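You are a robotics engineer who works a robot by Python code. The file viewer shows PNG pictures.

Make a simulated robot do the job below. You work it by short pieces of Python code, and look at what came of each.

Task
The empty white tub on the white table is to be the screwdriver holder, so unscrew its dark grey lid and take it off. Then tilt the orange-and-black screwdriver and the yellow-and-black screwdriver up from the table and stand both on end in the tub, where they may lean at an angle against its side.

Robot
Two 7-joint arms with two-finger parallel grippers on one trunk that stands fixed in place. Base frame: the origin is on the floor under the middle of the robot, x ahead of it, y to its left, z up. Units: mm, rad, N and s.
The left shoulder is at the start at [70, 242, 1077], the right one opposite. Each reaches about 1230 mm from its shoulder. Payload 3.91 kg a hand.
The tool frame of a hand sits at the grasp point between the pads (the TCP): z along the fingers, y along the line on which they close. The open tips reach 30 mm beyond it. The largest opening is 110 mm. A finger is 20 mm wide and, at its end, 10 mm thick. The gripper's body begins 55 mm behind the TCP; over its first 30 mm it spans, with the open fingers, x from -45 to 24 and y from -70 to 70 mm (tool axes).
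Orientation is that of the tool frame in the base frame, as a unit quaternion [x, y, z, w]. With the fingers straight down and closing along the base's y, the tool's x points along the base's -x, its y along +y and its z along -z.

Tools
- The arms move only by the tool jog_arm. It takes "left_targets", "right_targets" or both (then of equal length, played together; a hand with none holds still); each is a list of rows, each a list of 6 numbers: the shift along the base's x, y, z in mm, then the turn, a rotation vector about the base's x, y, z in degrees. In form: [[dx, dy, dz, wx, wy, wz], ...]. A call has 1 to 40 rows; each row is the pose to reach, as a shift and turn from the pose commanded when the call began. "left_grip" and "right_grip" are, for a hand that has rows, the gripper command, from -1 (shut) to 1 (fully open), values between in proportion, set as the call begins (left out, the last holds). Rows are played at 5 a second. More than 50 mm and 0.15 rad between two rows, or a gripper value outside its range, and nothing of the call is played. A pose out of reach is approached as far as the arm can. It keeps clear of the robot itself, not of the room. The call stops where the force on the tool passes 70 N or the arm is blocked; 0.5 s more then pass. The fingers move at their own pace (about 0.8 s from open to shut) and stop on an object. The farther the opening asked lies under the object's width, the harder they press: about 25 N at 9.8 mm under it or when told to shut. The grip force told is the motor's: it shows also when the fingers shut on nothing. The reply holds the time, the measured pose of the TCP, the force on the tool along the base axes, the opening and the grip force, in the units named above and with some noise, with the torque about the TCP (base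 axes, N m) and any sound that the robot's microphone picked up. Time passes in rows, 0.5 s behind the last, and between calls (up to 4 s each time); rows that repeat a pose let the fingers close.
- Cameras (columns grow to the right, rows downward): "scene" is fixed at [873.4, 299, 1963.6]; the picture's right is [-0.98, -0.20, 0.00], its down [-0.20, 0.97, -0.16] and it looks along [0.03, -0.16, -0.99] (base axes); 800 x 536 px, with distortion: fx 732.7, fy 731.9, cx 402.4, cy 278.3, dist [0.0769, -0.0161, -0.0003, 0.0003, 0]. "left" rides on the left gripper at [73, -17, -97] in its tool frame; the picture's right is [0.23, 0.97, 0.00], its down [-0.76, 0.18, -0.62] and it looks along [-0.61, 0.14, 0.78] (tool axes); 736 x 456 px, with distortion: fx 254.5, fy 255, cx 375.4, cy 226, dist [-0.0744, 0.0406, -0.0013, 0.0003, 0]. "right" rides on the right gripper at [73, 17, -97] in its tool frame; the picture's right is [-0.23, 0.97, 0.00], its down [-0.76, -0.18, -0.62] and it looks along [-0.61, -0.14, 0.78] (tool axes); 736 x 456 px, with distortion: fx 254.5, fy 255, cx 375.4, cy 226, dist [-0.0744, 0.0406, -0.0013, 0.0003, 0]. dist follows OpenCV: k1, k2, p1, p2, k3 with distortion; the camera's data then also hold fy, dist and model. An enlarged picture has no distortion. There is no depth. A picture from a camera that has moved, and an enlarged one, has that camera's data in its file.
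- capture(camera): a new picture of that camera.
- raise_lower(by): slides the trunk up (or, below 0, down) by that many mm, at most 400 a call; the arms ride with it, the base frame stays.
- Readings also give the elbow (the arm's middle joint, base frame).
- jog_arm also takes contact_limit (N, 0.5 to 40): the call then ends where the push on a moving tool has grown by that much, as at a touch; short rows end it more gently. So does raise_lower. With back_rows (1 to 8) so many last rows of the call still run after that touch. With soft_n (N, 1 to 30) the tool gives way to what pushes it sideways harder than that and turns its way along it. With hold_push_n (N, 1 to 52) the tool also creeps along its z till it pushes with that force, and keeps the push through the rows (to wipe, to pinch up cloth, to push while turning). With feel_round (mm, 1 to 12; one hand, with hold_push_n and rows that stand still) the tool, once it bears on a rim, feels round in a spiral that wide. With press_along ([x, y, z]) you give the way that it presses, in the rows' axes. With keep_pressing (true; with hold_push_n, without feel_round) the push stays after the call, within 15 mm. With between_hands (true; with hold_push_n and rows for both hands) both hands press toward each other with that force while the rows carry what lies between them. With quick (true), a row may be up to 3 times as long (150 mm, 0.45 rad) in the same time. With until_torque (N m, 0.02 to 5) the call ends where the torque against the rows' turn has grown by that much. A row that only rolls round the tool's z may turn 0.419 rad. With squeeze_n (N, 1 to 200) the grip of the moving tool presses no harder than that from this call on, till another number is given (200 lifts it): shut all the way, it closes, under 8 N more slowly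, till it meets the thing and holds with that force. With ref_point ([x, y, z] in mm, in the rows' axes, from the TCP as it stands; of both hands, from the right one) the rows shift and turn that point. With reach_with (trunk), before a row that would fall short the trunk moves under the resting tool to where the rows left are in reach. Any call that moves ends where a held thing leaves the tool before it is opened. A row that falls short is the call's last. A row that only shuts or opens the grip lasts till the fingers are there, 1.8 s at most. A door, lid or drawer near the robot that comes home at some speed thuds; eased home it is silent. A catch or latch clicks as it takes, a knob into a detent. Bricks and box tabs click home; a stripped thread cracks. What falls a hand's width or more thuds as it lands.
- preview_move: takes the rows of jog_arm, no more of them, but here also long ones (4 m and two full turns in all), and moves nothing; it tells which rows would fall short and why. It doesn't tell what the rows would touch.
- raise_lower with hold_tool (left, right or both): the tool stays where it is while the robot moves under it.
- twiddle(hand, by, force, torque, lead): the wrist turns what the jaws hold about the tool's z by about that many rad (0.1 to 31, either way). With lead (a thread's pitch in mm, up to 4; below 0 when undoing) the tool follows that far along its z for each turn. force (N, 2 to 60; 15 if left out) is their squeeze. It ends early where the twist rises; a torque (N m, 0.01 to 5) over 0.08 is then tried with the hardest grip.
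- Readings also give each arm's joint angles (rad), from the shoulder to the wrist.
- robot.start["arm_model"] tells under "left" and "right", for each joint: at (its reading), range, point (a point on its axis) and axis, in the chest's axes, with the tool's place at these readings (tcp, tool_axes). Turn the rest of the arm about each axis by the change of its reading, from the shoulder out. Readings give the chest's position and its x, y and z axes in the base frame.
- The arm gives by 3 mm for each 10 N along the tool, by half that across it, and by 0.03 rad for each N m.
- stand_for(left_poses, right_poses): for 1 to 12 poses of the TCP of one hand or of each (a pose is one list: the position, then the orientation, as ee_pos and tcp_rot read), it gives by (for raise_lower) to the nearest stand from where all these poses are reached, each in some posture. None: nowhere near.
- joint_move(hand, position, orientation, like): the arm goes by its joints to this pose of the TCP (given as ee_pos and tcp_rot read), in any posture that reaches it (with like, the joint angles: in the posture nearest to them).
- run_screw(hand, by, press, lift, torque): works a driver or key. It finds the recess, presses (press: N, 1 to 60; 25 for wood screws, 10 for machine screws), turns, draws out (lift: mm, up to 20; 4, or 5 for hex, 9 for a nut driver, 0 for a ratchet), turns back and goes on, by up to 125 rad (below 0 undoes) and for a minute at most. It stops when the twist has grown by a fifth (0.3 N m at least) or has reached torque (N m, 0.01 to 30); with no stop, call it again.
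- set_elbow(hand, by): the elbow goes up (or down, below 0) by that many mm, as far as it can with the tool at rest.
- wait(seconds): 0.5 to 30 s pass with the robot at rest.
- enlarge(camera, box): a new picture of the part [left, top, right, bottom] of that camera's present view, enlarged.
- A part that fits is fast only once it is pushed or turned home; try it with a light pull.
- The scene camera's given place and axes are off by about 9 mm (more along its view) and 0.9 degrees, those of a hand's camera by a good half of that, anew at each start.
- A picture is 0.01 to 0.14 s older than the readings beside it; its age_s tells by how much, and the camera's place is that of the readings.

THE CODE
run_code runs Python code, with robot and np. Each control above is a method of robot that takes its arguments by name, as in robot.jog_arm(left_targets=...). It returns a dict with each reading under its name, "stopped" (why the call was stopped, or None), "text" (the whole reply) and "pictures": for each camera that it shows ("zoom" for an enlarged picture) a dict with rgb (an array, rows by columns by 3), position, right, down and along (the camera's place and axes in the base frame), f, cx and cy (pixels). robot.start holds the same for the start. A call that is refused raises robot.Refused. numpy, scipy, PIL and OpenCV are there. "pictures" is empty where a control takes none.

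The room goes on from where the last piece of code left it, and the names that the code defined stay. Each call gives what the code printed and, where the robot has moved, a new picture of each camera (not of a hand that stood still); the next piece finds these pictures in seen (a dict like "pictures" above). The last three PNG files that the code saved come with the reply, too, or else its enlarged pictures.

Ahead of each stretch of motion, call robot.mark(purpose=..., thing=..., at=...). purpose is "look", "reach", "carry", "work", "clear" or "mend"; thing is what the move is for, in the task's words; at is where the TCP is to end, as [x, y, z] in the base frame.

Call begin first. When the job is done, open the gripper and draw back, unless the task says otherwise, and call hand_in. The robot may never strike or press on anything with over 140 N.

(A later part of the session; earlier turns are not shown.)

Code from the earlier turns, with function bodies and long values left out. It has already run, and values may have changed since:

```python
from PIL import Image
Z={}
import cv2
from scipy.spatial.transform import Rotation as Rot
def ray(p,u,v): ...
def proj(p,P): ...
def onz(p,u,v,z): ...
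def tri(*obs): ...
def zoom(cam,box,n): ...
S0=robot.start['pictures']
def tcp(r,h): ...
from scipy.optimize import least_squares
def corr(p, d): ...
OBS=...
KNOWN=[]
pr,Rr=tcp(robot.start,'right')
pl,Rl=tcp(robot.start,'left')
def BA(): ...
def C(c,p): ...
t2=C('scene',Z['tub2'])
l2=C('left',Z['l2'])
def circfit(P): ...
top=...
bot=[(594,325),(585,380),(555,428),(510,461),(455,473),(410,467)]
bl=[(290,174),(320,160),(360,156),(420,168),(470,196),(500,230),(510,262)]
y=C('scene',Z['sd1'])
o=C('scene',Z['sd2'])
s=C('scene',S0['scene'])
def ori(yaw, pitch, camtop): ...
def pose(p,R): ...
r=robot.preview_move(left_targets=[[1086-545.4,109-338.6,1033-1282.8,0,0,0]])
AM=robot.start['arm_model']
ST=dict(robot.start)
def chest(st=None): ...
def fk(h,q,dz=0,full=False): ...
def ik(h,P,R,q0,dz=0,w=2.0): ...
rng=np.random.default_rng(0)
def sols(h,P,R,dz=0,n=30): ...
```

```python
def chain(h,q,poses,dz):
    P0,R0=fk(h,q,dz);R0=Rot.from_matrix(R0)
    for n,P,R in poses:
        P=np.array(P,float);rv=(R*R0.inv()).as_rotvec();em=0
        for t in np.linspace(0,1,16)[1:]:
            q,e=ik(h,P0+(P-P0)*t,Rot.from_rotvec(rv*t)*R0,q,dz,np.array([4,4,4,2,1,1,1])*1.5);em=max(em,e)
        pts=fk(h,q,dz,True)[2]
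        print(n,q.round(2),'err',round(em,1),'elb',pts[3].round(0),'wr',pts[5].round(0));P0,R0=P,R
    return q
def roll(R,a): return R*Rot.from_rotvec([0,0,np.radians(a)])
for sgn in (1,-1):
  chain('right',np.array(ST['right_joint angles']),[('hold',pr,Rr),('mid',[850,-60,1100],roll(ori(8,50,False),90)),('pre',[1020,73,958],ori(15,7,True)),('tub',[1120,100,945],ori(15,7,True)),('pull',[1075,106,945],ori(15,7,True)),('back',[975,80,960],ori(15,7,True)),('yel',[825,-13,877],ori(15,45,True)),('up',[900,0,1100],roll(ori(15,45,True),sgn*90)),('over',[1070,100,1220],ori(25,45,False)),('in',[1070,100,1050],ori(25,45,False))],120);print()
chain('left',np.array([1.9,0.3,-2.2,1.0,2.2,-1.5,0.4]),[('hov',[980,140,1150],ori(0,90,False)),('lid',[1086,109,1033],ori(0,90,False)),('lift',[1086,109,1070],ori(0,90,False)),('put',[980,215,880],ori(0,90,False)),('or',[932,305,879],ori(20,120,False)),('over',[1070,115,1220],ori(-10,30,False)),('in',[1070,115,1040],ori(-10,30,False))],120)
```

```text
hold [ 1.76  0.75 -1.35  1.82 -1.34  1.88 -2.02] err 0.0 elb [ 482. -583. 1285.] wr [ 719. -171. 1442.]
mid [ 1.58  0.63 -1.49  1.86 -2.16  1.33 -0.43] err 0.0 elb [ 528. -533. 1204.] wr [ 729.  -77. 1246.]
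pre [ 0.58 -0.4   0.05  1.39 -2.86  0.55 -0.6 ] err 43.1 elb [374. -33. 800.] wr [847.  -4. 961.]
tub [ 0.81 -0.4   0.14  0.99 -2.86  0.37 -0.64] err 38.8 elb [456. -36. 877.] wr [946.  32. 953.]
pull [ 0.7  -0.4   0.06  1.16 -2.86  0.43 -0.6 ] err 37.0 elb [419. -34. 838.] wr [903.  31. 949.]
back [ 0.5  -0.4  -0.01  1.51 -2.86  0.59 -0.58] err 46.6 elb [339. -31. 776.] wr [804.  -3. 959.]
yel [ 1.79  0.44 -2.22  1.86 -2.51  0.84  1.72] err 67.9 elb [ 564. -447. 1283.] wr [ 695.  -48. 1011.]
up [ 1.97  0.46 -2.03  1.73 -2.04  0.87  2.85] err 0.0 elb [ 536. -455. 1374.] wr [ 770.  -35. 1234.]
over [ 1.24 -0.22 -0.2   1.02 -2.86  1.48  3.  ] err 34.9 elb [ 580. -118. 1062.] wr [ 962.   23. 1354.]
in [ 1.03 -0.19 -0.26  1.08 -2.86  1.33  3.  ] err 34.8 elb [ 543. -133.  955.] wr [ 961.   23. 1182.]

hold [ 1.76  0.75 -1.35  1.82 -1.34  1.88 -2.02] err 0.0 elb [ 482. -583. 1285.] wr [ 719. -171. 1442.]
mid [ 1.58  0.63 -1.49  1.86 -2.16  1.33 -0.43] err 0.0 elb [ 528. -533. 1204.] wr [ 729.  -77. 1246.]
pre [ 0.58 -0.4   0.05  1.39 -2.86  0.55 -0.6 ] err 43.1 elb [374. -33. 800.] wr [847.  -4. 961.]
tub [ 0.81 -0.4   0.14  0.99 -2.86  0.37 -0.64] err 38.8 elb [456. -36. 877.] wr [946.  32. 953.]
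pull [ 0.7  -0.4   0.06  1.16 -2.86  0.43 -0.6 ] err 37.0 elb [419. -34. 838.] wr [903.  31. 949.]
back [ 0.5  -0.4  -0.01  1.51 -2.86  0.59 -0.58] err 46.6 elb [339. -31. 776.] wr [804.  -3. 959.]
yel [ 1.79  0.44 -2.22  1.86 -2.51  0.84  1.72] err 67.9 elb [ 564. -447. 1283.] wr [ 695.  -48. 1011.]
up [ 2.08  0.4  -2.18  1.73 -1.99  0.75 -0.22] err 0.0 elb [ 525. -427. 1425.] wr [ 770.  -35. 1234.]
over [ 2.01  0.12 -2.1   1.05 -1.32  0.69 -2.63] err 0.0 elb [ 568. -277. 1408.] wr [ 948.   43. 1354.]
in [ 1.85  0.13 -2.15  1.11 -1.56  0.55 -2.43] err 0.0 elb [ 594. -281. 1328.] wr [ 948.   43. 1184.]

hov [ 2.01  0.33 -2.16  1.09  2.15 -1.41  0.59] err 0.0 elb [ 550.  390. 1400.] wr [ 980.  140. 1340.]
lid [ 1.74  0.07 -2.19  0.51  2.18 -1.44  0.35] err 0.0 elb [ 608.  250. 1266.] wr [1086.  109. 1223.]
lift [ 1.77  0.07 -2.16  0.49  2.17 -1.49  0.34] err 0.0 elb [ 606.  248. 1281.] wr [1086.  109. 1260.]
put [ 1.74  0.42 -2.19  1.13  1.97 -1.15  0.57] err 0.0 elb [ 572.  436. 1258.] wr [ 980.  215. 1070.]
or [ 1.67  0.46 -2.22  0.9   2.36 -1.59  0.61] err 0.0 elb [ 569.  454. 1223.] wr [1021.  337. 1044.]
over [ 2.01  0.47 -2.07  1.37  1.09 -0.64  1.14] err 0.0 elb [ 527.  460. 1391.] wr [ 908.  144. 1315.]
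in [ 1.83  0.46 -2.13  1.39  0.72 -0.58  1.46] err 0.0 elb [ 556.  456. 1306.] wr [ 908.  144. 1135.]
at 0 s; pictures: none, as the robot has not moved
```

```python
qr=chain('right',np.array(ST['right_joint angles']),[('hold',pr,Rr)],120)
ql=chain('left',np.array(ST['left_joint angles']),[('hold',pl,Rl)],120)
qpre,e=ik('right',np.array([1020,73,958.]),ori(15,7,True),np.array([1.55,0.4,-1.95,1.3,-0.6,-0.5,-1.0]),120);print(qpre,e)
chain('right',qpre,[('pre',[1020,73,958],ori(15,7,True)),('tub',[1120,100,945],ori(15,7,True)),('pull',[1075,106,945],ori(15,7,True)),('back',[975,80,960],ori(15,7,True)),('yel',[825,-13,877],ori(15,45,True)),('up',[900,0,1100],roll(ori(15,45,True),90)),('over',[1070,100,1220],ori(25,45,False)),('in',[1070,100,1050],ori(25,45,False))],120)
for t in np.linspace(0,1,9):
    P,R,pts,_=fk('right',qr+(qpre-qr)*t,120,True);print(P.round(0),pts[3].round(0))
qh,e=ik('left',np.array([1060,112,1100.]),ori(0,90,False),np.array([1.9,0.2,-2.1,0.8,2.1,-1.5,0.4]),120);print(qh,e)
for t in np.linspace(0,1,9):
    P,R,pts,_=fk('left',ql+(qh-ql)*t,120,True);print(P.round(0),pts[3].round(0))

CMD={'left':(pl.copy(),Rl),'right':(pr.copy(),Rr)}
def upd(r,show=True):
    for k,v in r.items():
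        if k not in('pictures',): ST[k]=v
    if show: print(r['text'],'\nSTOPPED:',r['stopped'])
    return r
def sync(h): CMD[h]=tcp(ST,h)
from scipy.interpolate import PchipInterpolator
from scipy.spatial.transform import Slerp
def dense(h,wps,rad=0.12):
    P=np.array([CMD[h][0]]+[np.array(w[0],float) for w in wps]);R=Rot.concatenate([CMD[h][1]]+[w[1] for w in wps])
    d=[max(np.linalg.norm(P[i+1]-P[i]),(R[i+1]*R[i].inv()).magnitude()*300,1e-3) for i in range(len(P)-1)]
    s=np.r_[0,np.cumsum(d)];t=np.linspace(0,s[-1],600);t[-1]=s[-1]
    return PchipInterpolator(s,P)(t),Slerp(s,R)(t)
def plan(h,wps,v=40,w=0.13,n=None):
    P,R=dense(h,wps)
    c=np.r_[0,np.cumsum(np.maximum(np.linalg.norm(np.diff(P,axis=0),axis=1)/v,(R[1:]*R[:-1].inv()).magnitude()/w)+1e-9)]
    n=n or int(np.ceil(c[-1]+1.6))
    sp=np.minimum(1,np.minimum(np.arange(n)+1,n-np.arange(n))/2.5);u=np.cumsum(sp)/sp.sum()*c[-1]
    idx=np.clip(np.searchsorted(c,u-1e-9),0,len(c)-1);idx[-1]=len(c)-1
    return P[idx],R[idx]
def rows(h,P,R): return np.c_[P-CMD[h][0],np.degrees((R*CMD[h][1].inv()).as_rotvec())].round(3).tolist()
def go(left=None,right=None,v=40,w=0.13,preview=False,hold=0,**kw):
    W={h:x for h,x in(('left',left),('right',right)) if x}
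    n=max(len(plan(h,x,v,w)[0]) for h,x in W.items())
    A={}
    for h,x in W.items():
        rr=rows(h,*plan(h,x,v,w,n));A[h+'_targets']=rr+[rr[-1]]*hold
    if preview: print(n,'rows;',robot.preview_move(**A)['text']);return
    r=upd(robot.jog_arm(**A,**kw))
    for h,x in W.items():
        if r['stopped']: sync(h)
        else: CMD[h]=(np.array(x[-1][0],float),x[-1][1])
        p,R=tcp(ST,h);print(h,'off goal',(p-x[-1][0]).round(1),np.degrees((R*x[-1][1].inv()).as_rotvec()).round(2))
    return r
def jm(h,P,R,like):
    r=upd(robot.joint_move(hand=h,position=[float(x) for x in P],orientation=[float(x) for x in R.as_quat()],like=[float(x) for x in like]))
    if r['stopped']: sync(h)
    else: CMD[h]=(np.array(P,float),R)
    return r
def grip(h,g,n=1,**kw): return upd(robot.jog_arm(**{h+'_targets':[[0]*6]*n,h+'_grip':g},**kw))
def gap(mm): return mm/55-1
def mark(p,t,at): robot.mark(purpose=p,thing=t,at=[float(x) for x in at])
```

```text
hold [ 1.76  0.75 -1.35  1.82 -1.34  1.88 -2.02] err 0.0 elb [ 482. -583. 1285.] wr [ 719. -171. 1442.]
hold [-0.16  2.26  0.45  2.16  2.27 -1.38  0.73] err 0.0 elb [ 159.  649. 1544.] wr [ 545.  339. 1473.]
[ 1.549  0.303 -1.958  1.409 -0.144 -0.852 -1.154] 0.015052541775201881
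pre [ 1.55  0.3  -1.96  1.41 -0.14 -0.85 -1.15] err 0.0 elb [ 596. -371. 1171.] wr [838.  24. 981.]
tub [ 1.49  0.14 -1.94  1.02 -0.16 -0.64 -1.12] err 0.0 elb [ 608. -283. 1141.] wr [938.  51. 968.]
pull [ 1.51  0.19 -1.94  1.18 -0.15 -0.74 -1.15] err 0.0 elb [ 606. -311. 1148.] wr [893.  57. 968.]
back [ 1.55  0.33 -1.95  1.53 -0.14 -0.94 -1.18] err 0.0 elb [ 592. -387. 1171.] wr [793.  31. 983.]
yel [ 1.59  0.54 -1.95  1.86  0.62 -0.97 -1.65] err 0.0 elb [ 551. -492. 1192.] wr [ 695.  -48. 1011.]
up [ 1.74  0.53 -1.72  1.73  1.   -1.06 -0.43] err 0.0 elb [ 550. -483. 1274.] wr [ 770.  -35. 1234.]
over [ 1.78  0.19 -1.64  1.05  1.4  -0.94  0.53] err 0.0 elb [ 596. -310. 1308.] wr [ 948.   43. 1354.]
in [ 1.64  0.21 -1.72  1.11  1.24 -0.8   0.65] err 0.0 elb [ 606. -320. 1226.] wr [ 948.   43. 1184.]
[ 719. -172. 1252.] [ 482. -583. 1285.]
[ 740.  -82. 1209.] [ 503. -559. 1274.]
[ 763.    0. 1181.] [ 522. -534. 1262.]
[ 795.   68. 1162.] [ 540. -508. 1249.]
[ 840.  116. 1141.] [ 555. -482. 1235.]
[ 894.  140. 1112.] [ 568. -455. 1220.]
[ 949.  140. 1070.] [ 580. -427. 1204.]
[ 994.  116. 1016.] [ 589. -399. 1187.]
[1020.   73.  958.] [ 596. -371. 1171.]
[ 1.835  0.158 -2.105  0.697  2.115 -1.475  0.441] 0.003532276980894215
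[ 545.  339. 1283.] [ 159.  649. 1544.]
[ 575.  510. 1278.] [  86.  732. 1428.]
[ 604.  627. 1189.] [  77.  777. 1286.]
[ 666.  647. 1058.] [ 136.  779. 1156.]
[758. 568. 944.] [ 248.  739. 1070.]
[853. 432. 884.] [ 381.  662. 1050.]
[933. 291. 886.] [ 501.  556. 1097.]
[1002.  184.  952.] [ 578.  431. 1196.]
[1060.  112. 1100.] [ 595.  296. 1319.]
at 0 s; pictures: none, as the robot has not moved
```

```python
RT=ori(15,7,True)
mark('reach','white tub',[1005,69,960])
upd(robot.raise_lower(by=120,hold_tool='both'))
jm('right',[1005,69,960],RT,[1.55,0.32,-1.96,1.45,-0.14,-0.88,-1.15])
```

```text
clock: 2.4
left_ee_pos: [545.4, 338.6, 1282.3]
left_tcp_rot: [0.001, 1.0, -0.001, -0.001]
left_force: [0.1, -0.6, 1.0]
left_torque: [-0.02, -0.01, 0.0]
left_finger_gap: 110.1
left_finger_force: 0.1
left_joint angles: [-0.143, 2.244, 0.463, 2.173, 2.264, -1.395, 0.752]
left_elbow: [154.6, 654.9, 1539.1]
right_ee_pos: [719.2, -173.2, 1251.2]
right_tcp_rot: [0.0, 1.0, -0.002, -0.001]
right_force: [0.0, -1.1, -0.4]
right_torque: [0.01, -0.03, 0.01]
right_finger_gap: 110.0
right_finger_force: 0.0
right_joint angles: [1.758, 0.757, -1.326, 1.841, -1.335, 1.887, -2.002]
right_elbow: [479.6, -587.3, 1283.0]
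trunk travel left (down, up): [-642.0, 298.0]
chest position: [9.1, 1.1, 1196.0]
chest axes: [[1.0, 0.0, -0.0077], [0.0, 1.0, -0.0009], [0.0077, 0.0009, 1.0]] 
STOPPED: None
clock: 8.1
left_ee_pos: [545.5, 338.9, 1282.4]
left_tcp_rot: [0.001, 1.0, -0.001, -0.001]
left_force: [0.3, -0.1, -0.2]
left_torque: [0.01, -0.01, 0.02]
left_finger_gap: 110.1
left_finger_force: 0.0
left_joint angles: [-0.141, 2.246, 0.466, 2.175, 2.267, -1.396, 0.756]
left_elbow: [154.2, 652.5, 1541.9]
right_ee_pos: [1004.5, 69.4, 960.3]
right_tcp_rot: [0.743, 0.1, 0.656, -0.087]
right_force: [-0.3, 0.2, 0.0]
right_torque: [0.03, 0.02, -0.01]
right_finger_gap: 110.0
right_finger_force: 0.0
right_joint angles: [1.541, 0.347, -1.923, 1.492, -0.148, -0.892, -1.199]
right_elbow: [588.3, -392.2, 1167.9]
trunk travel left (down, up): [-642.0, 298.0]
chest position: [10.1, 3.3, 1195.3]
chest axes: [[1.0, 0.0, -0.0088], [0.0, 1.0, -0.0025], [0.0088, 0.0025, 1.0]] 
STOPPED: None
at 8 s; pictures: scene, right
```

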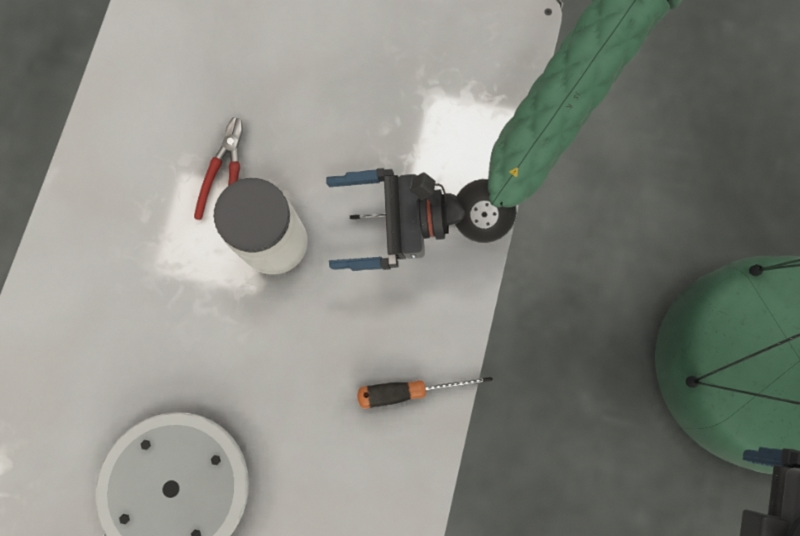

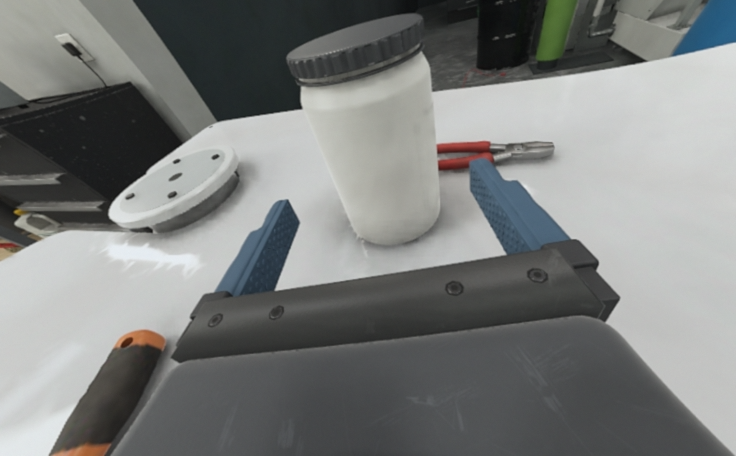

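```python
S1=dict(seen);T1=tcp(ST,'right')
zoom('right',[170,5,570,255],'rt');zoom('scene',[290,160,460,280],'sf1');zoom('right',[95,130,265,240],'rfl')
```

```text
at 8 s; pictures: rt.png, sf1.png, rfl.png
```

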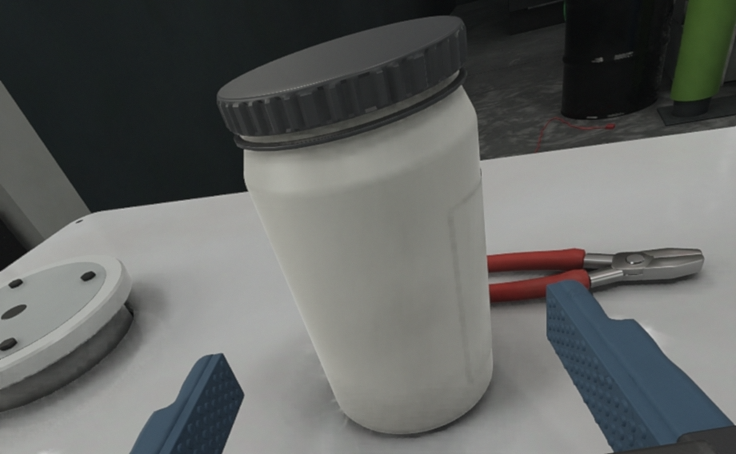

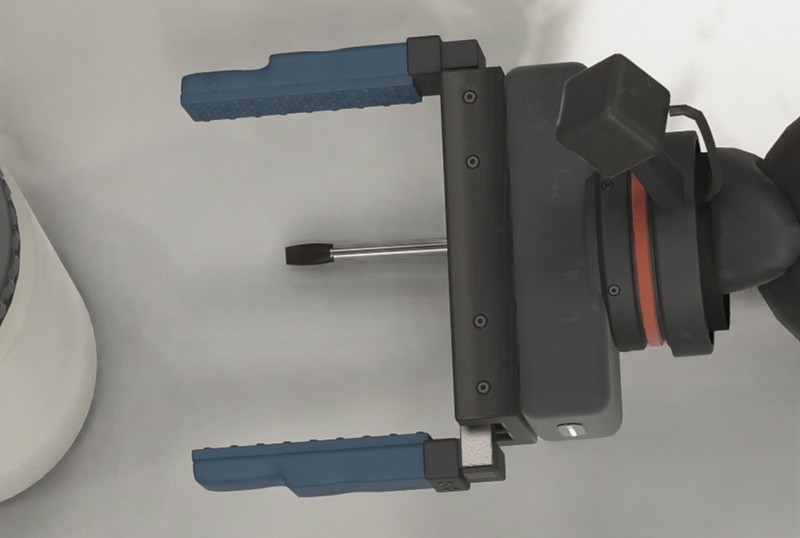

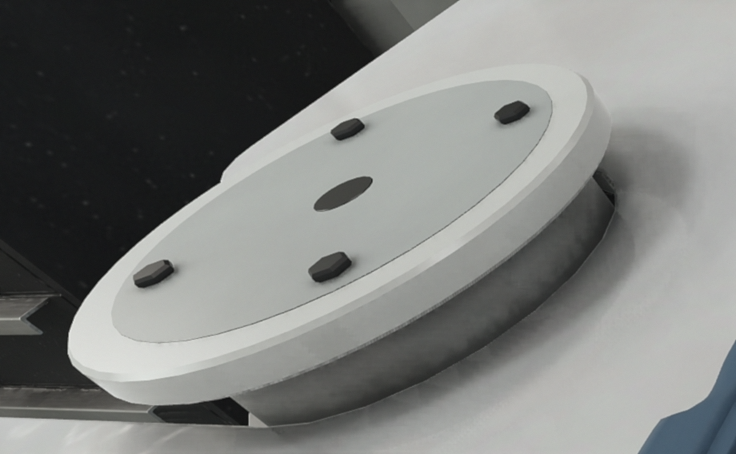

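```python
zoom('right',[265,5,445,115],'rlid');zoom('right',[430,110,570,195],'rpl');zoom('right',[20,315,240,456],'ror')
```

```text
at 8 s; pictures: rlid.png, rpl.png, ror.png
```

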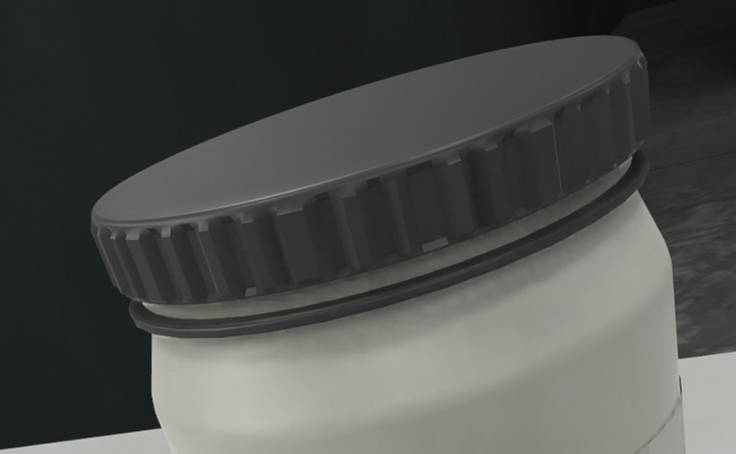

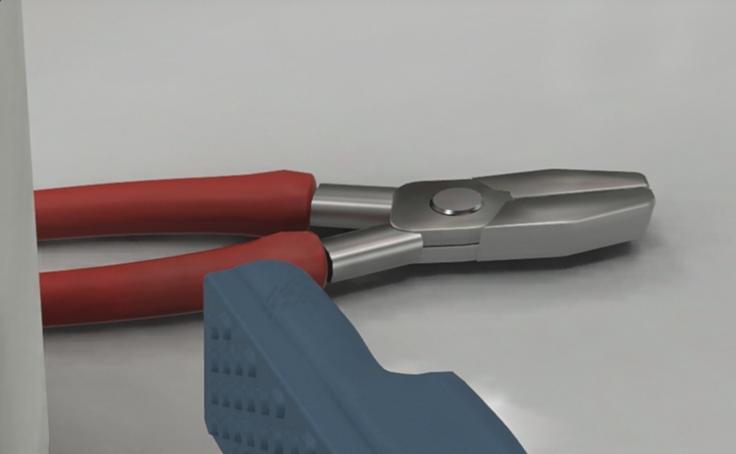

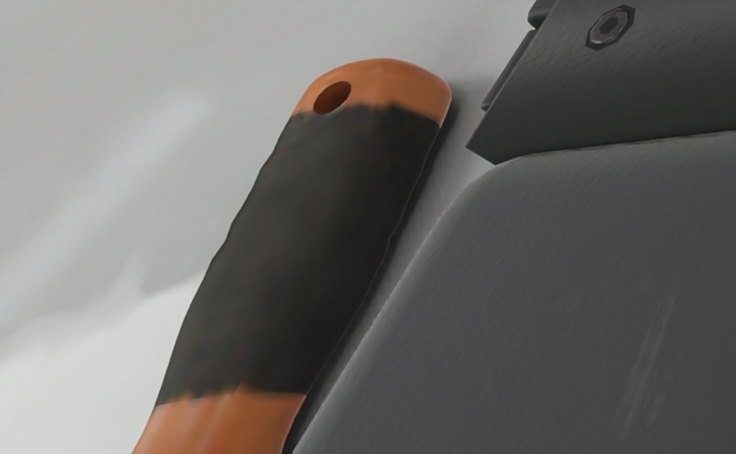

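```python
OBS['b1'].append(('right',Z['rfl'],328,264));OBS['b2'].append(('right',Z['rfl'],511,110));OBS['b3'].append(('right',Z['rfl'],346,126));OBS['b4'].append(('right',Z['rfl'],151,271));OBS['bc'].append(('right',Z['rfl'],343,194))
OBS['ohole'].append(('right',Z['ror'],332,97))
OBS['piv']=[('scene',Z['tub'],293.5,111),('right',Z['rpl'],456,199)]
p,R=T1
KNOWN+= [('scene',Z['sf1'],p+R.apply([9.2,-55,30]),181,99,3),('scene',Z['sf1'],p+R.apply([-9.2,-55,30]),195,122,3),('scene',Z['sf1'],p+R.apply([9.2,55,30]),192,450,3)]
KNOWN=[(c,pic,p+R.apply(R.inv().apply(P-p)*[1,-1,1]),u,v,s) for c,pic,P,u,v,s in KNOWN]
D,PT=BA()
t2=C('scene',Z['tub2']);rt=C('right',Z['rt']);rl=C('right',Z['rlid'])
def axd(pic,u,v,c):
    o,r=ray(pic,u,v);n=np.array([-r[1],r[0]]);n/=np.linalg.norm(n)
    t=((c-o[:2])@r[:2])/(r[:2]@r[:2]);return abs((c-o[:2])@n),o[2]+t*r[2]
lidr=[(130,178),(250,122),(400,75),(520,46),(600,36),(640,50),(92,215),(150,222),(300,192),(450,145),(560,103),(620,72)]
side=[(rt,262,225),(rt,290,286),(rt,320,355),(rt,484,220),(rt,489,290),(rt,491,345),(t2,545,217),(t2,570,260),(t2,330,415),(t2,365,446)]
def f(x):
    c=x[:2];return np.r_[[np.linalg.norm(onz(t2,*q,x[2])[:2]-c)-x[3] for q in top],[.5*(np.linalg.norm(onz(rl,*q,x[2])[:2]-c)-x[3]) for q in lidr],[axd(*q,c)[0]-x[4] for q in side]]
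s=least_squares(f,[1131,103,1015,50,52]);print(s.x,s.fun.round(1))
TUB=s.x[:2];ZL=s.x[2]
def oncyl(pic,u,v,c,rad):
    o,r=ray(pic,u,v);a=r[:2]@r[:2];b=(o[:2]-c)@r[:2];cc=(o[:2]-c)@(o[:2]-c)-rad**2
    return o+r*(-b-np.sqrt(b*b-a*cc))/a
print('lid bottom',oncyl(rl,400,260,TUB,50.5),'ring',oncyl(rl,405,293,TUB,49),'shoulder',oncyl(rl,420,378,TUB,52), 'ring r',axd(rl,129,310,TUB),axd(rl,650,160,TUB),'lid r',axd(rl,100,245,TUB),axd(rl,649,100,TUB),'neck',axd(rl,152,335,TUB),axd(rl,638,192,TUB))
```

```text
[-0.272 -1.405]
[1.065 0.856]
known [0.659 3.055]
known [0.445 0.811]
known [ 1.143 -0.591]
[[ 3.771  1.963 -5.904  0.299 -0.635 -0.548]
 [ 1.343 -1.472 -9.343  0.412 -0.17  -0.1  ]
 [ 0.403 -7.142  0.284  0.255 -0.751  0.202]] [ 9.312 29.475] cost 27.06963984139043
otip [755.3 236.8 852.8] [0.8 0.9 1.6]
ohole [934.5 301.1 878.4] [0.8 0.8 1. ]
yhole [827.4 -10.9 879.7] [0.8 0.7 1.7]
screw [ 782.1 -365.9  849.5] [1.1 1.8 2.9]
b1 [1122.   434.   894.8] [1.1 1.1 1.2]
b2 [1224.1  433.7  894.8] [1.4 1.2 1.3]
b3 [1224.3  536.   894.9] [1.5 1.4 1.4]
b4 [1122.1  536.1  894.8] [1.3 1.3 1.3]
bc [1172.9  485.4  891.9] [1.3 1.3 1.3]
f1 [ 903.8 -203.   132.1] [ 3.2  3.  10.5]
f2 [903.8 680.8 132.9] [3.  5.6 9.5]
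piv [1230.7  -41.   864.1] [1.6 0.7 1.4]
[1127.978  100.448 1025.082   49.096   52.044] [-1.3 -1.3 -1.  -1.2 -1.2 -0.1  1.5  1.4  1.1  0.7  1.2  0.1 -0.3 -1.1
 -0.8  1.1  0.   0.4  0.4  0.7 -0.7 -0.3 -0.  -0.   0.8  1.1 -1.  -2.
 -2.7  1.5  1.8  1.  -0.6 -0.7  1.3  1.4]
lid bottom [1081.461   80.79  1014.018] ring [1082.732   81.638 1009.351] shoulder [1079.625   81.318  998.14 ] ring r (np.float64(48.00353529149459), np.float64(1010.0285501929305)) (np.float64(50.660854052826195), np.float64(1009.4232748379605)) lid r (np.float64(48.38007918662842), np.float64(1020.6026235778506)) (np.float64(51.20317990284724), np.float64(1017.7903475257596)) neck (np.float64(45.81382119255355), np.float64(1004.9904329132642)) (np.float64(48.196602088327644), np.float64(1005.0532084042758))
at 8 s; pictures: none, as the robot has not moved
```

```python
TUB=np.array([1127.8,101.0]);u15=np.array([np.cos(np.radians(15)),np.sin(np.radians(15))])
G=np.r_[TUB-9*u15,945]
mark('reach','white tub',G)
go(right=[(G-RT.apply([0,0,60]),RT),(G,RT)],v=18)
```

```text
clock: 10.4
left_ee_pos: [545.4, 339.0, 1282.4]
left_tcp_rot: [0.001, 1.0, -0.001, -0.001]
left_force: [0.2, 0.2, -0.8]
left_torque: [0.01, -0.01, -0.01]
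left_finger_gap: 110.1
left_finger_force: 0.0
left_joint angles: [-0.141, 2.246, 0.466, 2.178, 2.264, -1.393, 0.759]
left_elbow: [153.3, 653.6, 1543.4]
right_ee_pos: [1119.3, 99.4, 944.3]
right_tcp_rot: [0.743, 0.099, 0.657, -0.086]
right_force: [-0.8, -0.1, -0.1]
right_torque: [-0.04, 0.04, 0.01]
right_finger_gap: 110.0
right_finger_force: 0.1
right_joint angles: [1.485, 0.169, -1.899, 1.07, -0.173, -0.656, -1.157]
right_elbow: [607.9, -300.6, 1138.0]
right joints allow a turn about the tool's z of: [4.014, -2.443]
trunk travel left (down, up): [-642.0, 298.0]
chest position: [10.5, 3.7, 1197.6]
chest axes: [[1.0, -0.0001, -0.0093], [0.0001, 1.0, -0.0032], [0.0093, 0.0032, 1.0]] 
STOPPED: None
right off goal [ 0.2  0.7 -0.7] [-0.14  0.01  0.06]
at 10 s; pictures: scene, right
```

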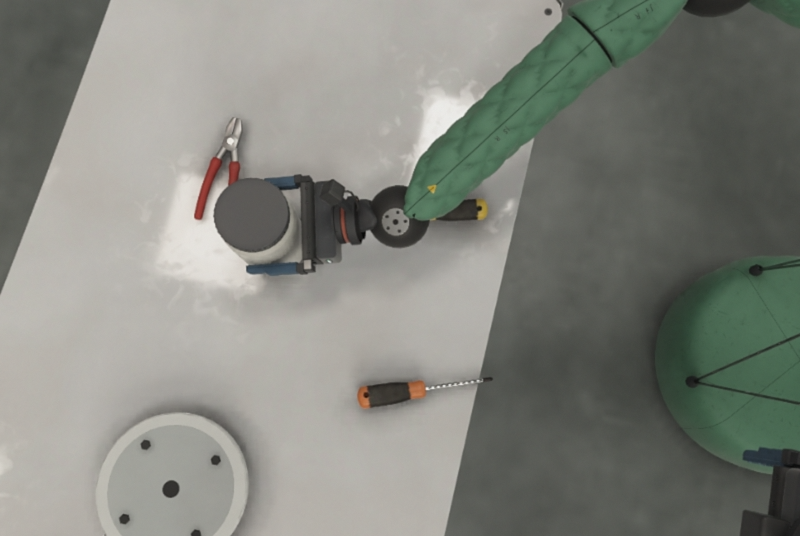

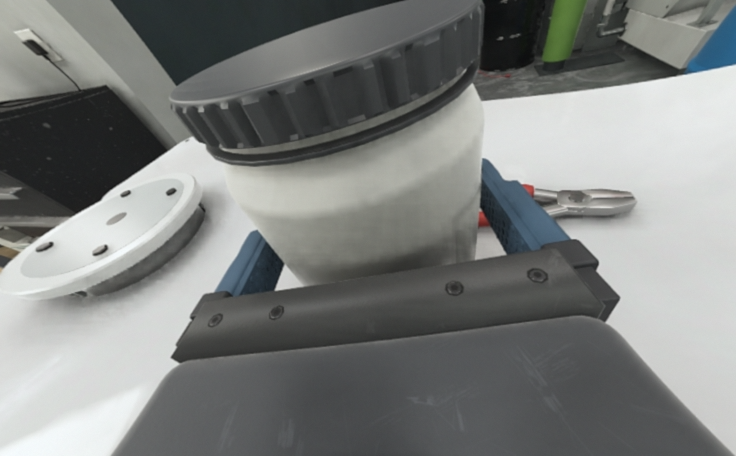

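```python
S2=dict(seen);T2=tcp(ST,'right')
grip('right',-1)
```

```text
clock: 11.6
left_ee_pos: [545.4, 338.9, 1282.5]
left_tcp_rot: [0.001, 1.0, -0.001, -0.001]
left_force: [-0.4, -0.2, -0.1]
left_mean force: [-0.23, -0.05, 0.13]
left_torque: [-0.01, 0.0, 0.03]
left_finger_gap: 110.1
left_finger_force: 0.1
left_joint angles: [-0.141, 2.248, 0.466, 2.178, 2.264, -1.393, 0.759]
left_elbow: [153.3, 653.6, 1543.4]
right_ee_pos: [1119.2, 99.0, 944.4]
right_tcp_rot: [0.743, 0.101, 0.656, -0.086]
right_force: [0.8, 0.4, 0.6]
right_mean force: [0.2, 0.0, 0.29]
right_torque: [0.0, 0.0, 0.01]
right_finger_gap: 101.0
right_finger_force: 24.8
right_joint angles: [1.487, 0.169, -1.901, 1.07, -0.168, -0.654, -1.164]
right_elbow: [604.2, -296.7, 1141.6]
right joints allow a turn about the tool's z of: [4.014, -2.443]
trunk travel left (down, up): [-642.0, 298.0]
chest position: [10.4, 3.6, 1197.6]
chest axes: [[1.0, -0.0001, -0.0092], [0.0, 1.0, -0.0031], [0.0092, 0.0031, 1.0]] 
STOPPED: None
at 12 s; pictures: scene, right
```

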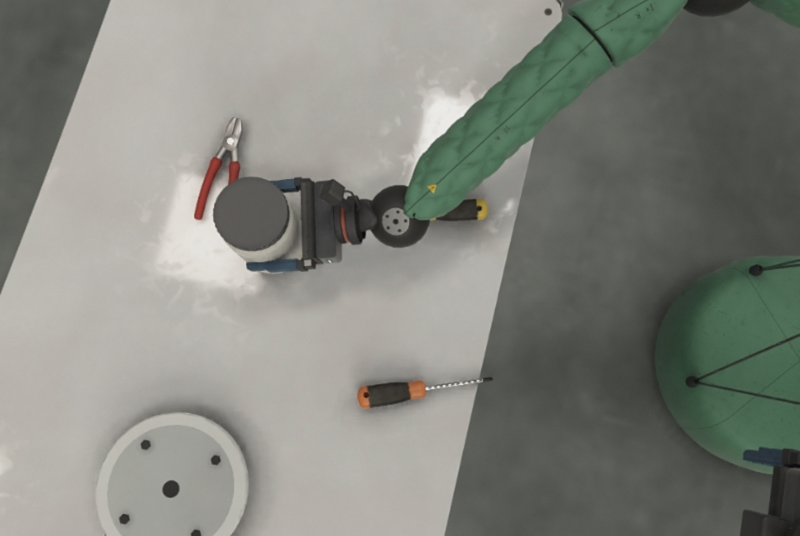

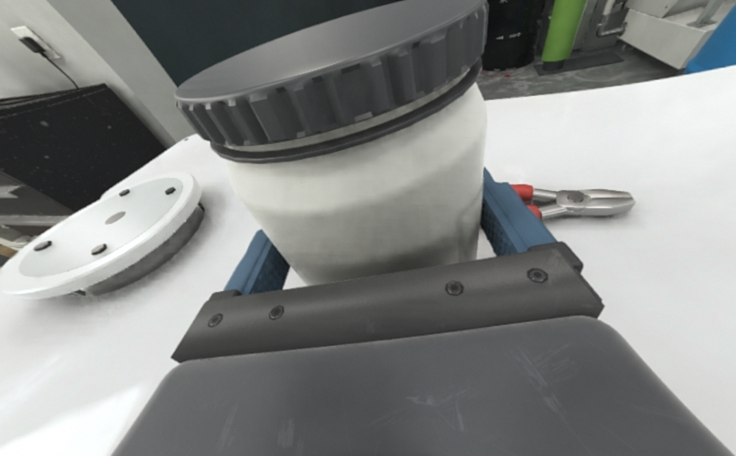

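```python
for z in (1044,1100):
    print(robot.preview_move(left_targets=[[1092-545.4,106-338.6,z-1282.8,0,0,0]])['text'])
G2=G+[-43.5,6,0]
mark('carry','white tub',G2)
go(right=[(G+[-5,0.7,5],RT),(G2+[5,-0.7,5],RT),(G2,RT)],v=9)
S3=None
zoom('scene',[215,150,385,280],'tub3')
```

```text
left hand would fall short: row 1 (row 1: joint 1, 2 at its end (1 is at the shoulder); short by 236.0 mm and 0.0 rad; another posture of the arm reaches the last pose; with reach_with the robot looks for a place from which the rows are in reach)
left hand would fall short: row 1 (row 1: joint 1, 2 at its end (1 is at the shoulder); short by 227.0 mm and 0.0 rad; another posture of the arm reaches the last pose; with reach_with the robot looks for a place from which the rows are in reach)
clock: 13.8
left_ee_pos: [545.4, 338.9, 1282.4]
left_tcp_rot: [0.001, 1.0, -0.001, -0.001]
left_force: [0.0, -0.6, 0.8]
left_torque: [-0.01, -0.02, 0.0]
left_finger_gap: 110.1
left_finger_force: 0.0
left_joint angles: [-0.143, 2.248, 0.466, 2.178, 2.264, -1.393, 0.757]
left_elbow: [153.4, 650.7, 1541.0]
right_ee_pos: [1074.6, 104.6, 945.3]
right_tcp_rot: [0.744, 0.101, 0.655, -0.086]
right_force: [1.5, -0.5, 3.8]
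right_torque: [-0.07, 0.01, 0.01]
right_finger_gap: 102.2
right_finger_force: 24.9
right_joint angles: [1.496, 0.218, -1.897, 1.223, -0.155, -0.759, -1.19]
right_elbow: [602.3, -327.2, 1145.2]
right joints allow a turn about the tool's z of: [4.014, -2.443]
trunk travel left (down, up): [-642.0, 298.0]
chest position: [10.0, 3.5, 1197.6]
chest axes: [[1.0, 0.0, -0.0088], [0.0, 1.0, -0.003], [0.0088, 0.003, 1.0]] 
STOPPED: None
right off goal [-1.  -0.1  0.3] [-0.32  0.24  0.24]
at 14 s; pictures: scene, right, tub3.png
```

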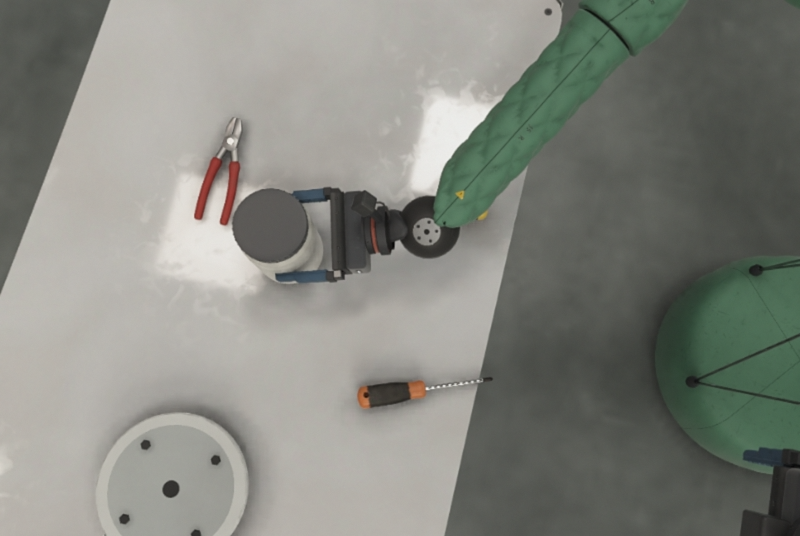

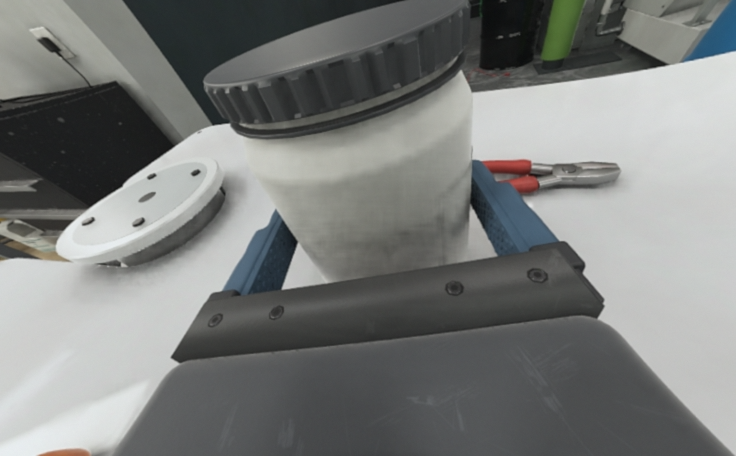

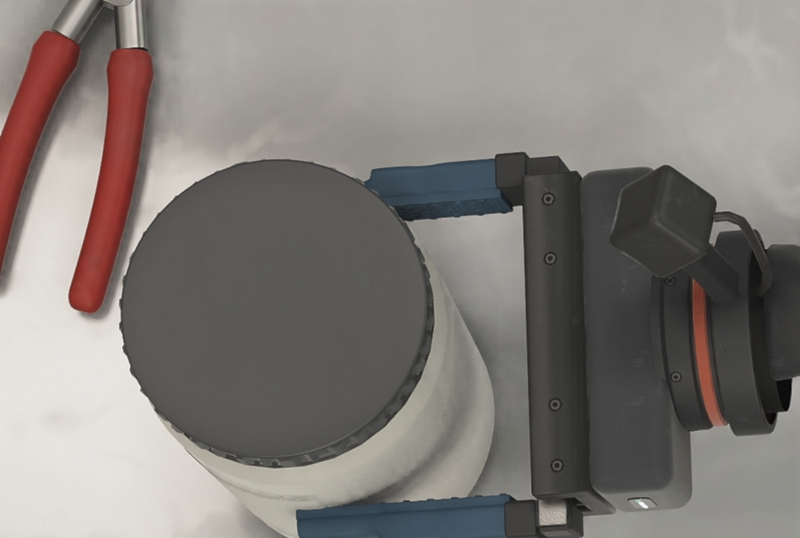

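```python
S3=dict(seen);T3=tcp(ST,'right')
t3=C('scene',Z['tub3'])
top3=[(275,160),(205,179),(150,229),(122,310),(140,385),(195,439),(270,458),(345,439),(403,385),(427,305),(408,232),(350,177)]
bot3=[(494,410),(490,455),(472,492)]
side3=[(440,275),(470,335),(200,462),(240,506)]
print(circfit([onz(t3,*q,1025) for q in top3]), circfit([onz(t2,*q,1025) for q in top]))
cb=circfit([onz(t2,*q,853) for q in bot]);print(cb)
from PIL import ImageDraw
def circ(c,z,r,n=60):
    a=np.linspace(0,2*np.pi,n);return np.c_[c[0]+r*np.cos(a),c[1]+r*np.sin(a),np.full(n,z)]
def over(pic,curves,name):
    im=Image.fromarray(pic['rgb']).convert('RGB');d=ImageDraw.Draw(im)
    for i,cv in enumerate(curves):
        for u,v in proj(pic,cv): d.ellipse([u-1,v-1,u+1,v+1],fill=['red','lime','cyan','yellow','magenta'][i%5])
    im.save(name+'.png')
c3=circfit([onz(t3,*q,1025) for q in top3])[0]
def tubc(c): return [circ(c,1025,49.2),circ(c,1009.5,49.3),circ(c,998,52),circ(c,853,52)]
over(t3,tubc(c3),'o1');over(C('right',S3['right']),tubc(c3),'o2');over(C('right',S2['right']),tubc(TUB),'o3')
```

```text
(array([1098.9,  110.4]), np.float64(49.0), np.float64(0.14)) (array([1127.1,  101.5]), np.float64(49.1), np.float64(0.36))
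(array([1128.3,  100.7]), np.float64(52.4), np.float64(0.14))
at 14 s; pictures: o1.png, o2.png, o3.png
```

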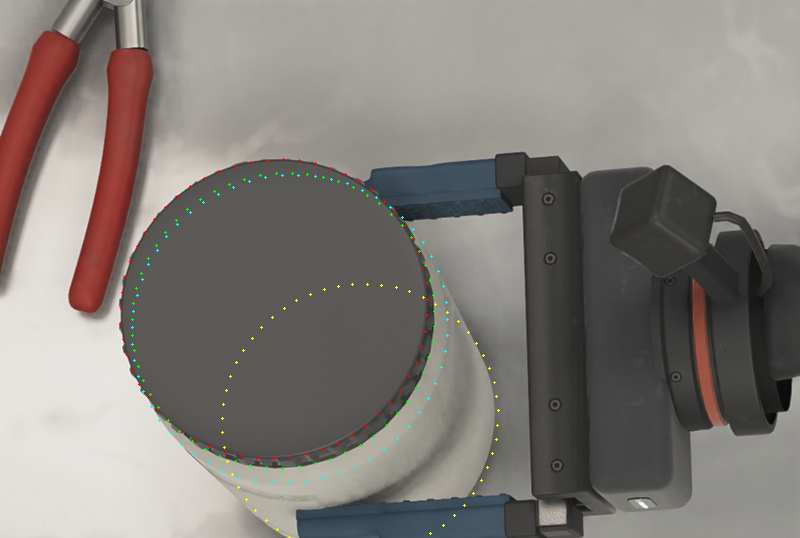

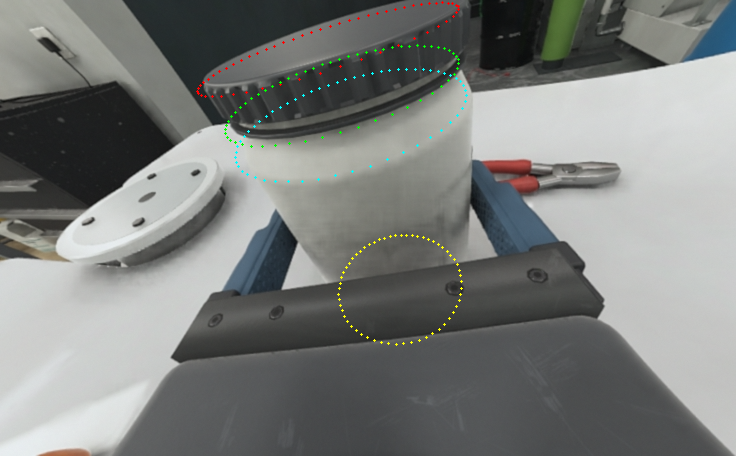

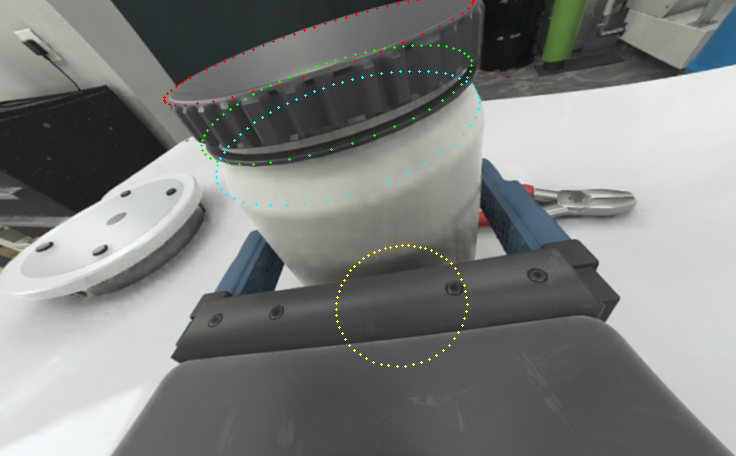

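```python
r=robot.capture(camera='right');print(r['text'])
Image.fromarray(r['pictures']['right']['rgb']).save('now.png')
zoom('scene',[215,170,385,300],'tub4')
for x in (1100,1106,1112):
  for z in (1044,1100):
    print(x,z,robot.preview_move(left_targets=[[x-545.4,110-338.6,z-1282.8,0,0,0]])['text'][100:220])
```

```text
taken
1100 1044 .0 mm and 0.0 rad; another posture of the arm reaches the last pose; with reach_with the robot looks for a place from wh
1100 1100 .0 mm and 0.0 rad; another posture of the arm reaches the last pose; with reach_with the robot looks for a place from wh
1106 1044 .0 mm and 0.0 rad; the last pose is in reach with the trunk moved by 50.0 mm; with reach_with the robot looks for a plac
1106 1100 .0 mm and 0.0 rad; the last pose is in reach with the trunk moved by 100.0 mm; with reach_with the robot looks for a pla
1112 1044 .0 mm and 0.0 rad; no clear posture reaches the last pose from here; it does with the tool turned by [0.0, -0.524, 0.0] 
1112 1100 .0 mm and 0.0 rad; no clear posture reaches the last pose from here; it does with the tool turned by [0.0, -0.524, 0.0]
at 14 s; pictures: scene, now.png, tub4.png
```

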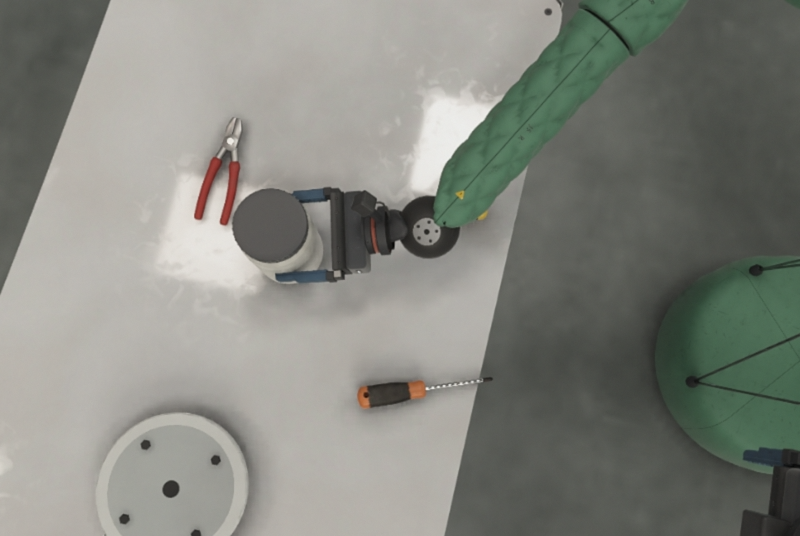

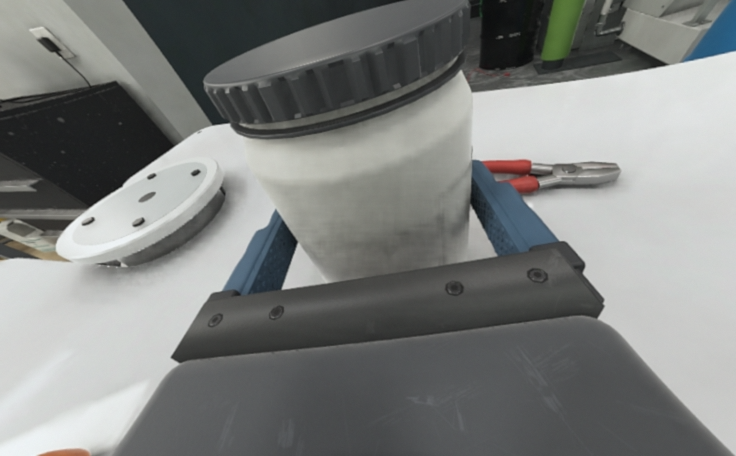

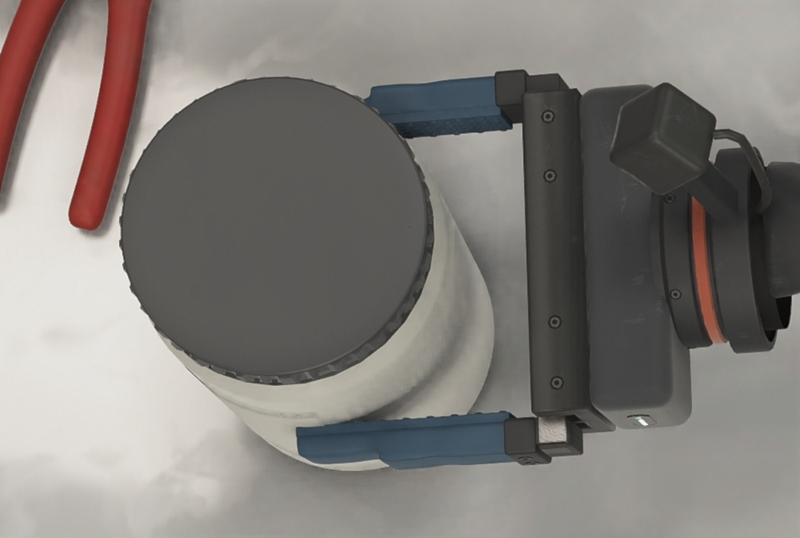

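```python
G3=G2+np.r_[20*u15,0]
mark('mend','white tub',G3)
d=G3-G2
r=upd(robot.jog_arm(right_targets=[[0]*6]+[list(d*t)+[0,0,0] for t in (.3,.75,1)],right_grip=1),False);CMD['right']=(G3,RT)
print(r['stopped'],r['right_ee_pos'],r['right_force'],r['right_finger_gap'])
zoom('scene',[215,170,385,300],'tub5')
grip('right',-1)
zoom('scene',[215,170,385,300],'tub6')
```

```text
None [1094.5, 107.9, 946.4] [0.1, 0.7, 0.8] 110.2
clock: 16.3
left_ee_pos: [545.3, 338.9, 1282.5]
left_tcp_rot: [0.001, 1.0, -0.001, -0.001]
left_force: [-0.1, 0.0, -0.4]
left_mean force: [0.19, -0.13, 0.42]
left_torque: [0.01, 0.01, 0.02]
left_finger_gap: 110.1
left_finger_force: 0.0
left_joint angles: [-0.141, 2.248, 0.466, 2.178, 2.265, -1.393, 0.757]
left_elbow: [151.2, 651.2, 1540.8]
right_ee_pos: [1094.5, 107.7, 946.0]
right_tcp_rot: [0.743, 0.098, 0.657, -0.087]
right_force: [-0.4, 0.3, 2.6]
right_mean force: [0.41, 0.32, 1.11]
right_torque: [0.0, 0.1, 0.04]
right_finger_gap: 102.4
right_finger_force: 24.8
right_joint angles: [1.494, 0.187, -1.902, 1.15, -0.159, -0.717, -1.169]
right_elbow: [605.0, -307.8, 1143.3]
right joints allow a turn about the tool's z of: [4.014, -2.443]
trunk travel left (down, up): [-642.0, 298.0]
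chest position: [10.0, 3.6, 1197.2]
chest axes: [[1.0, 0.0, -0.0089], [0.0, 1.0, -0.0031], [0.0089, 0.0031, 1.0]] 
STOPPED: None
at 16 s; pictures: scene, right, tub5.png, tub6.png
```

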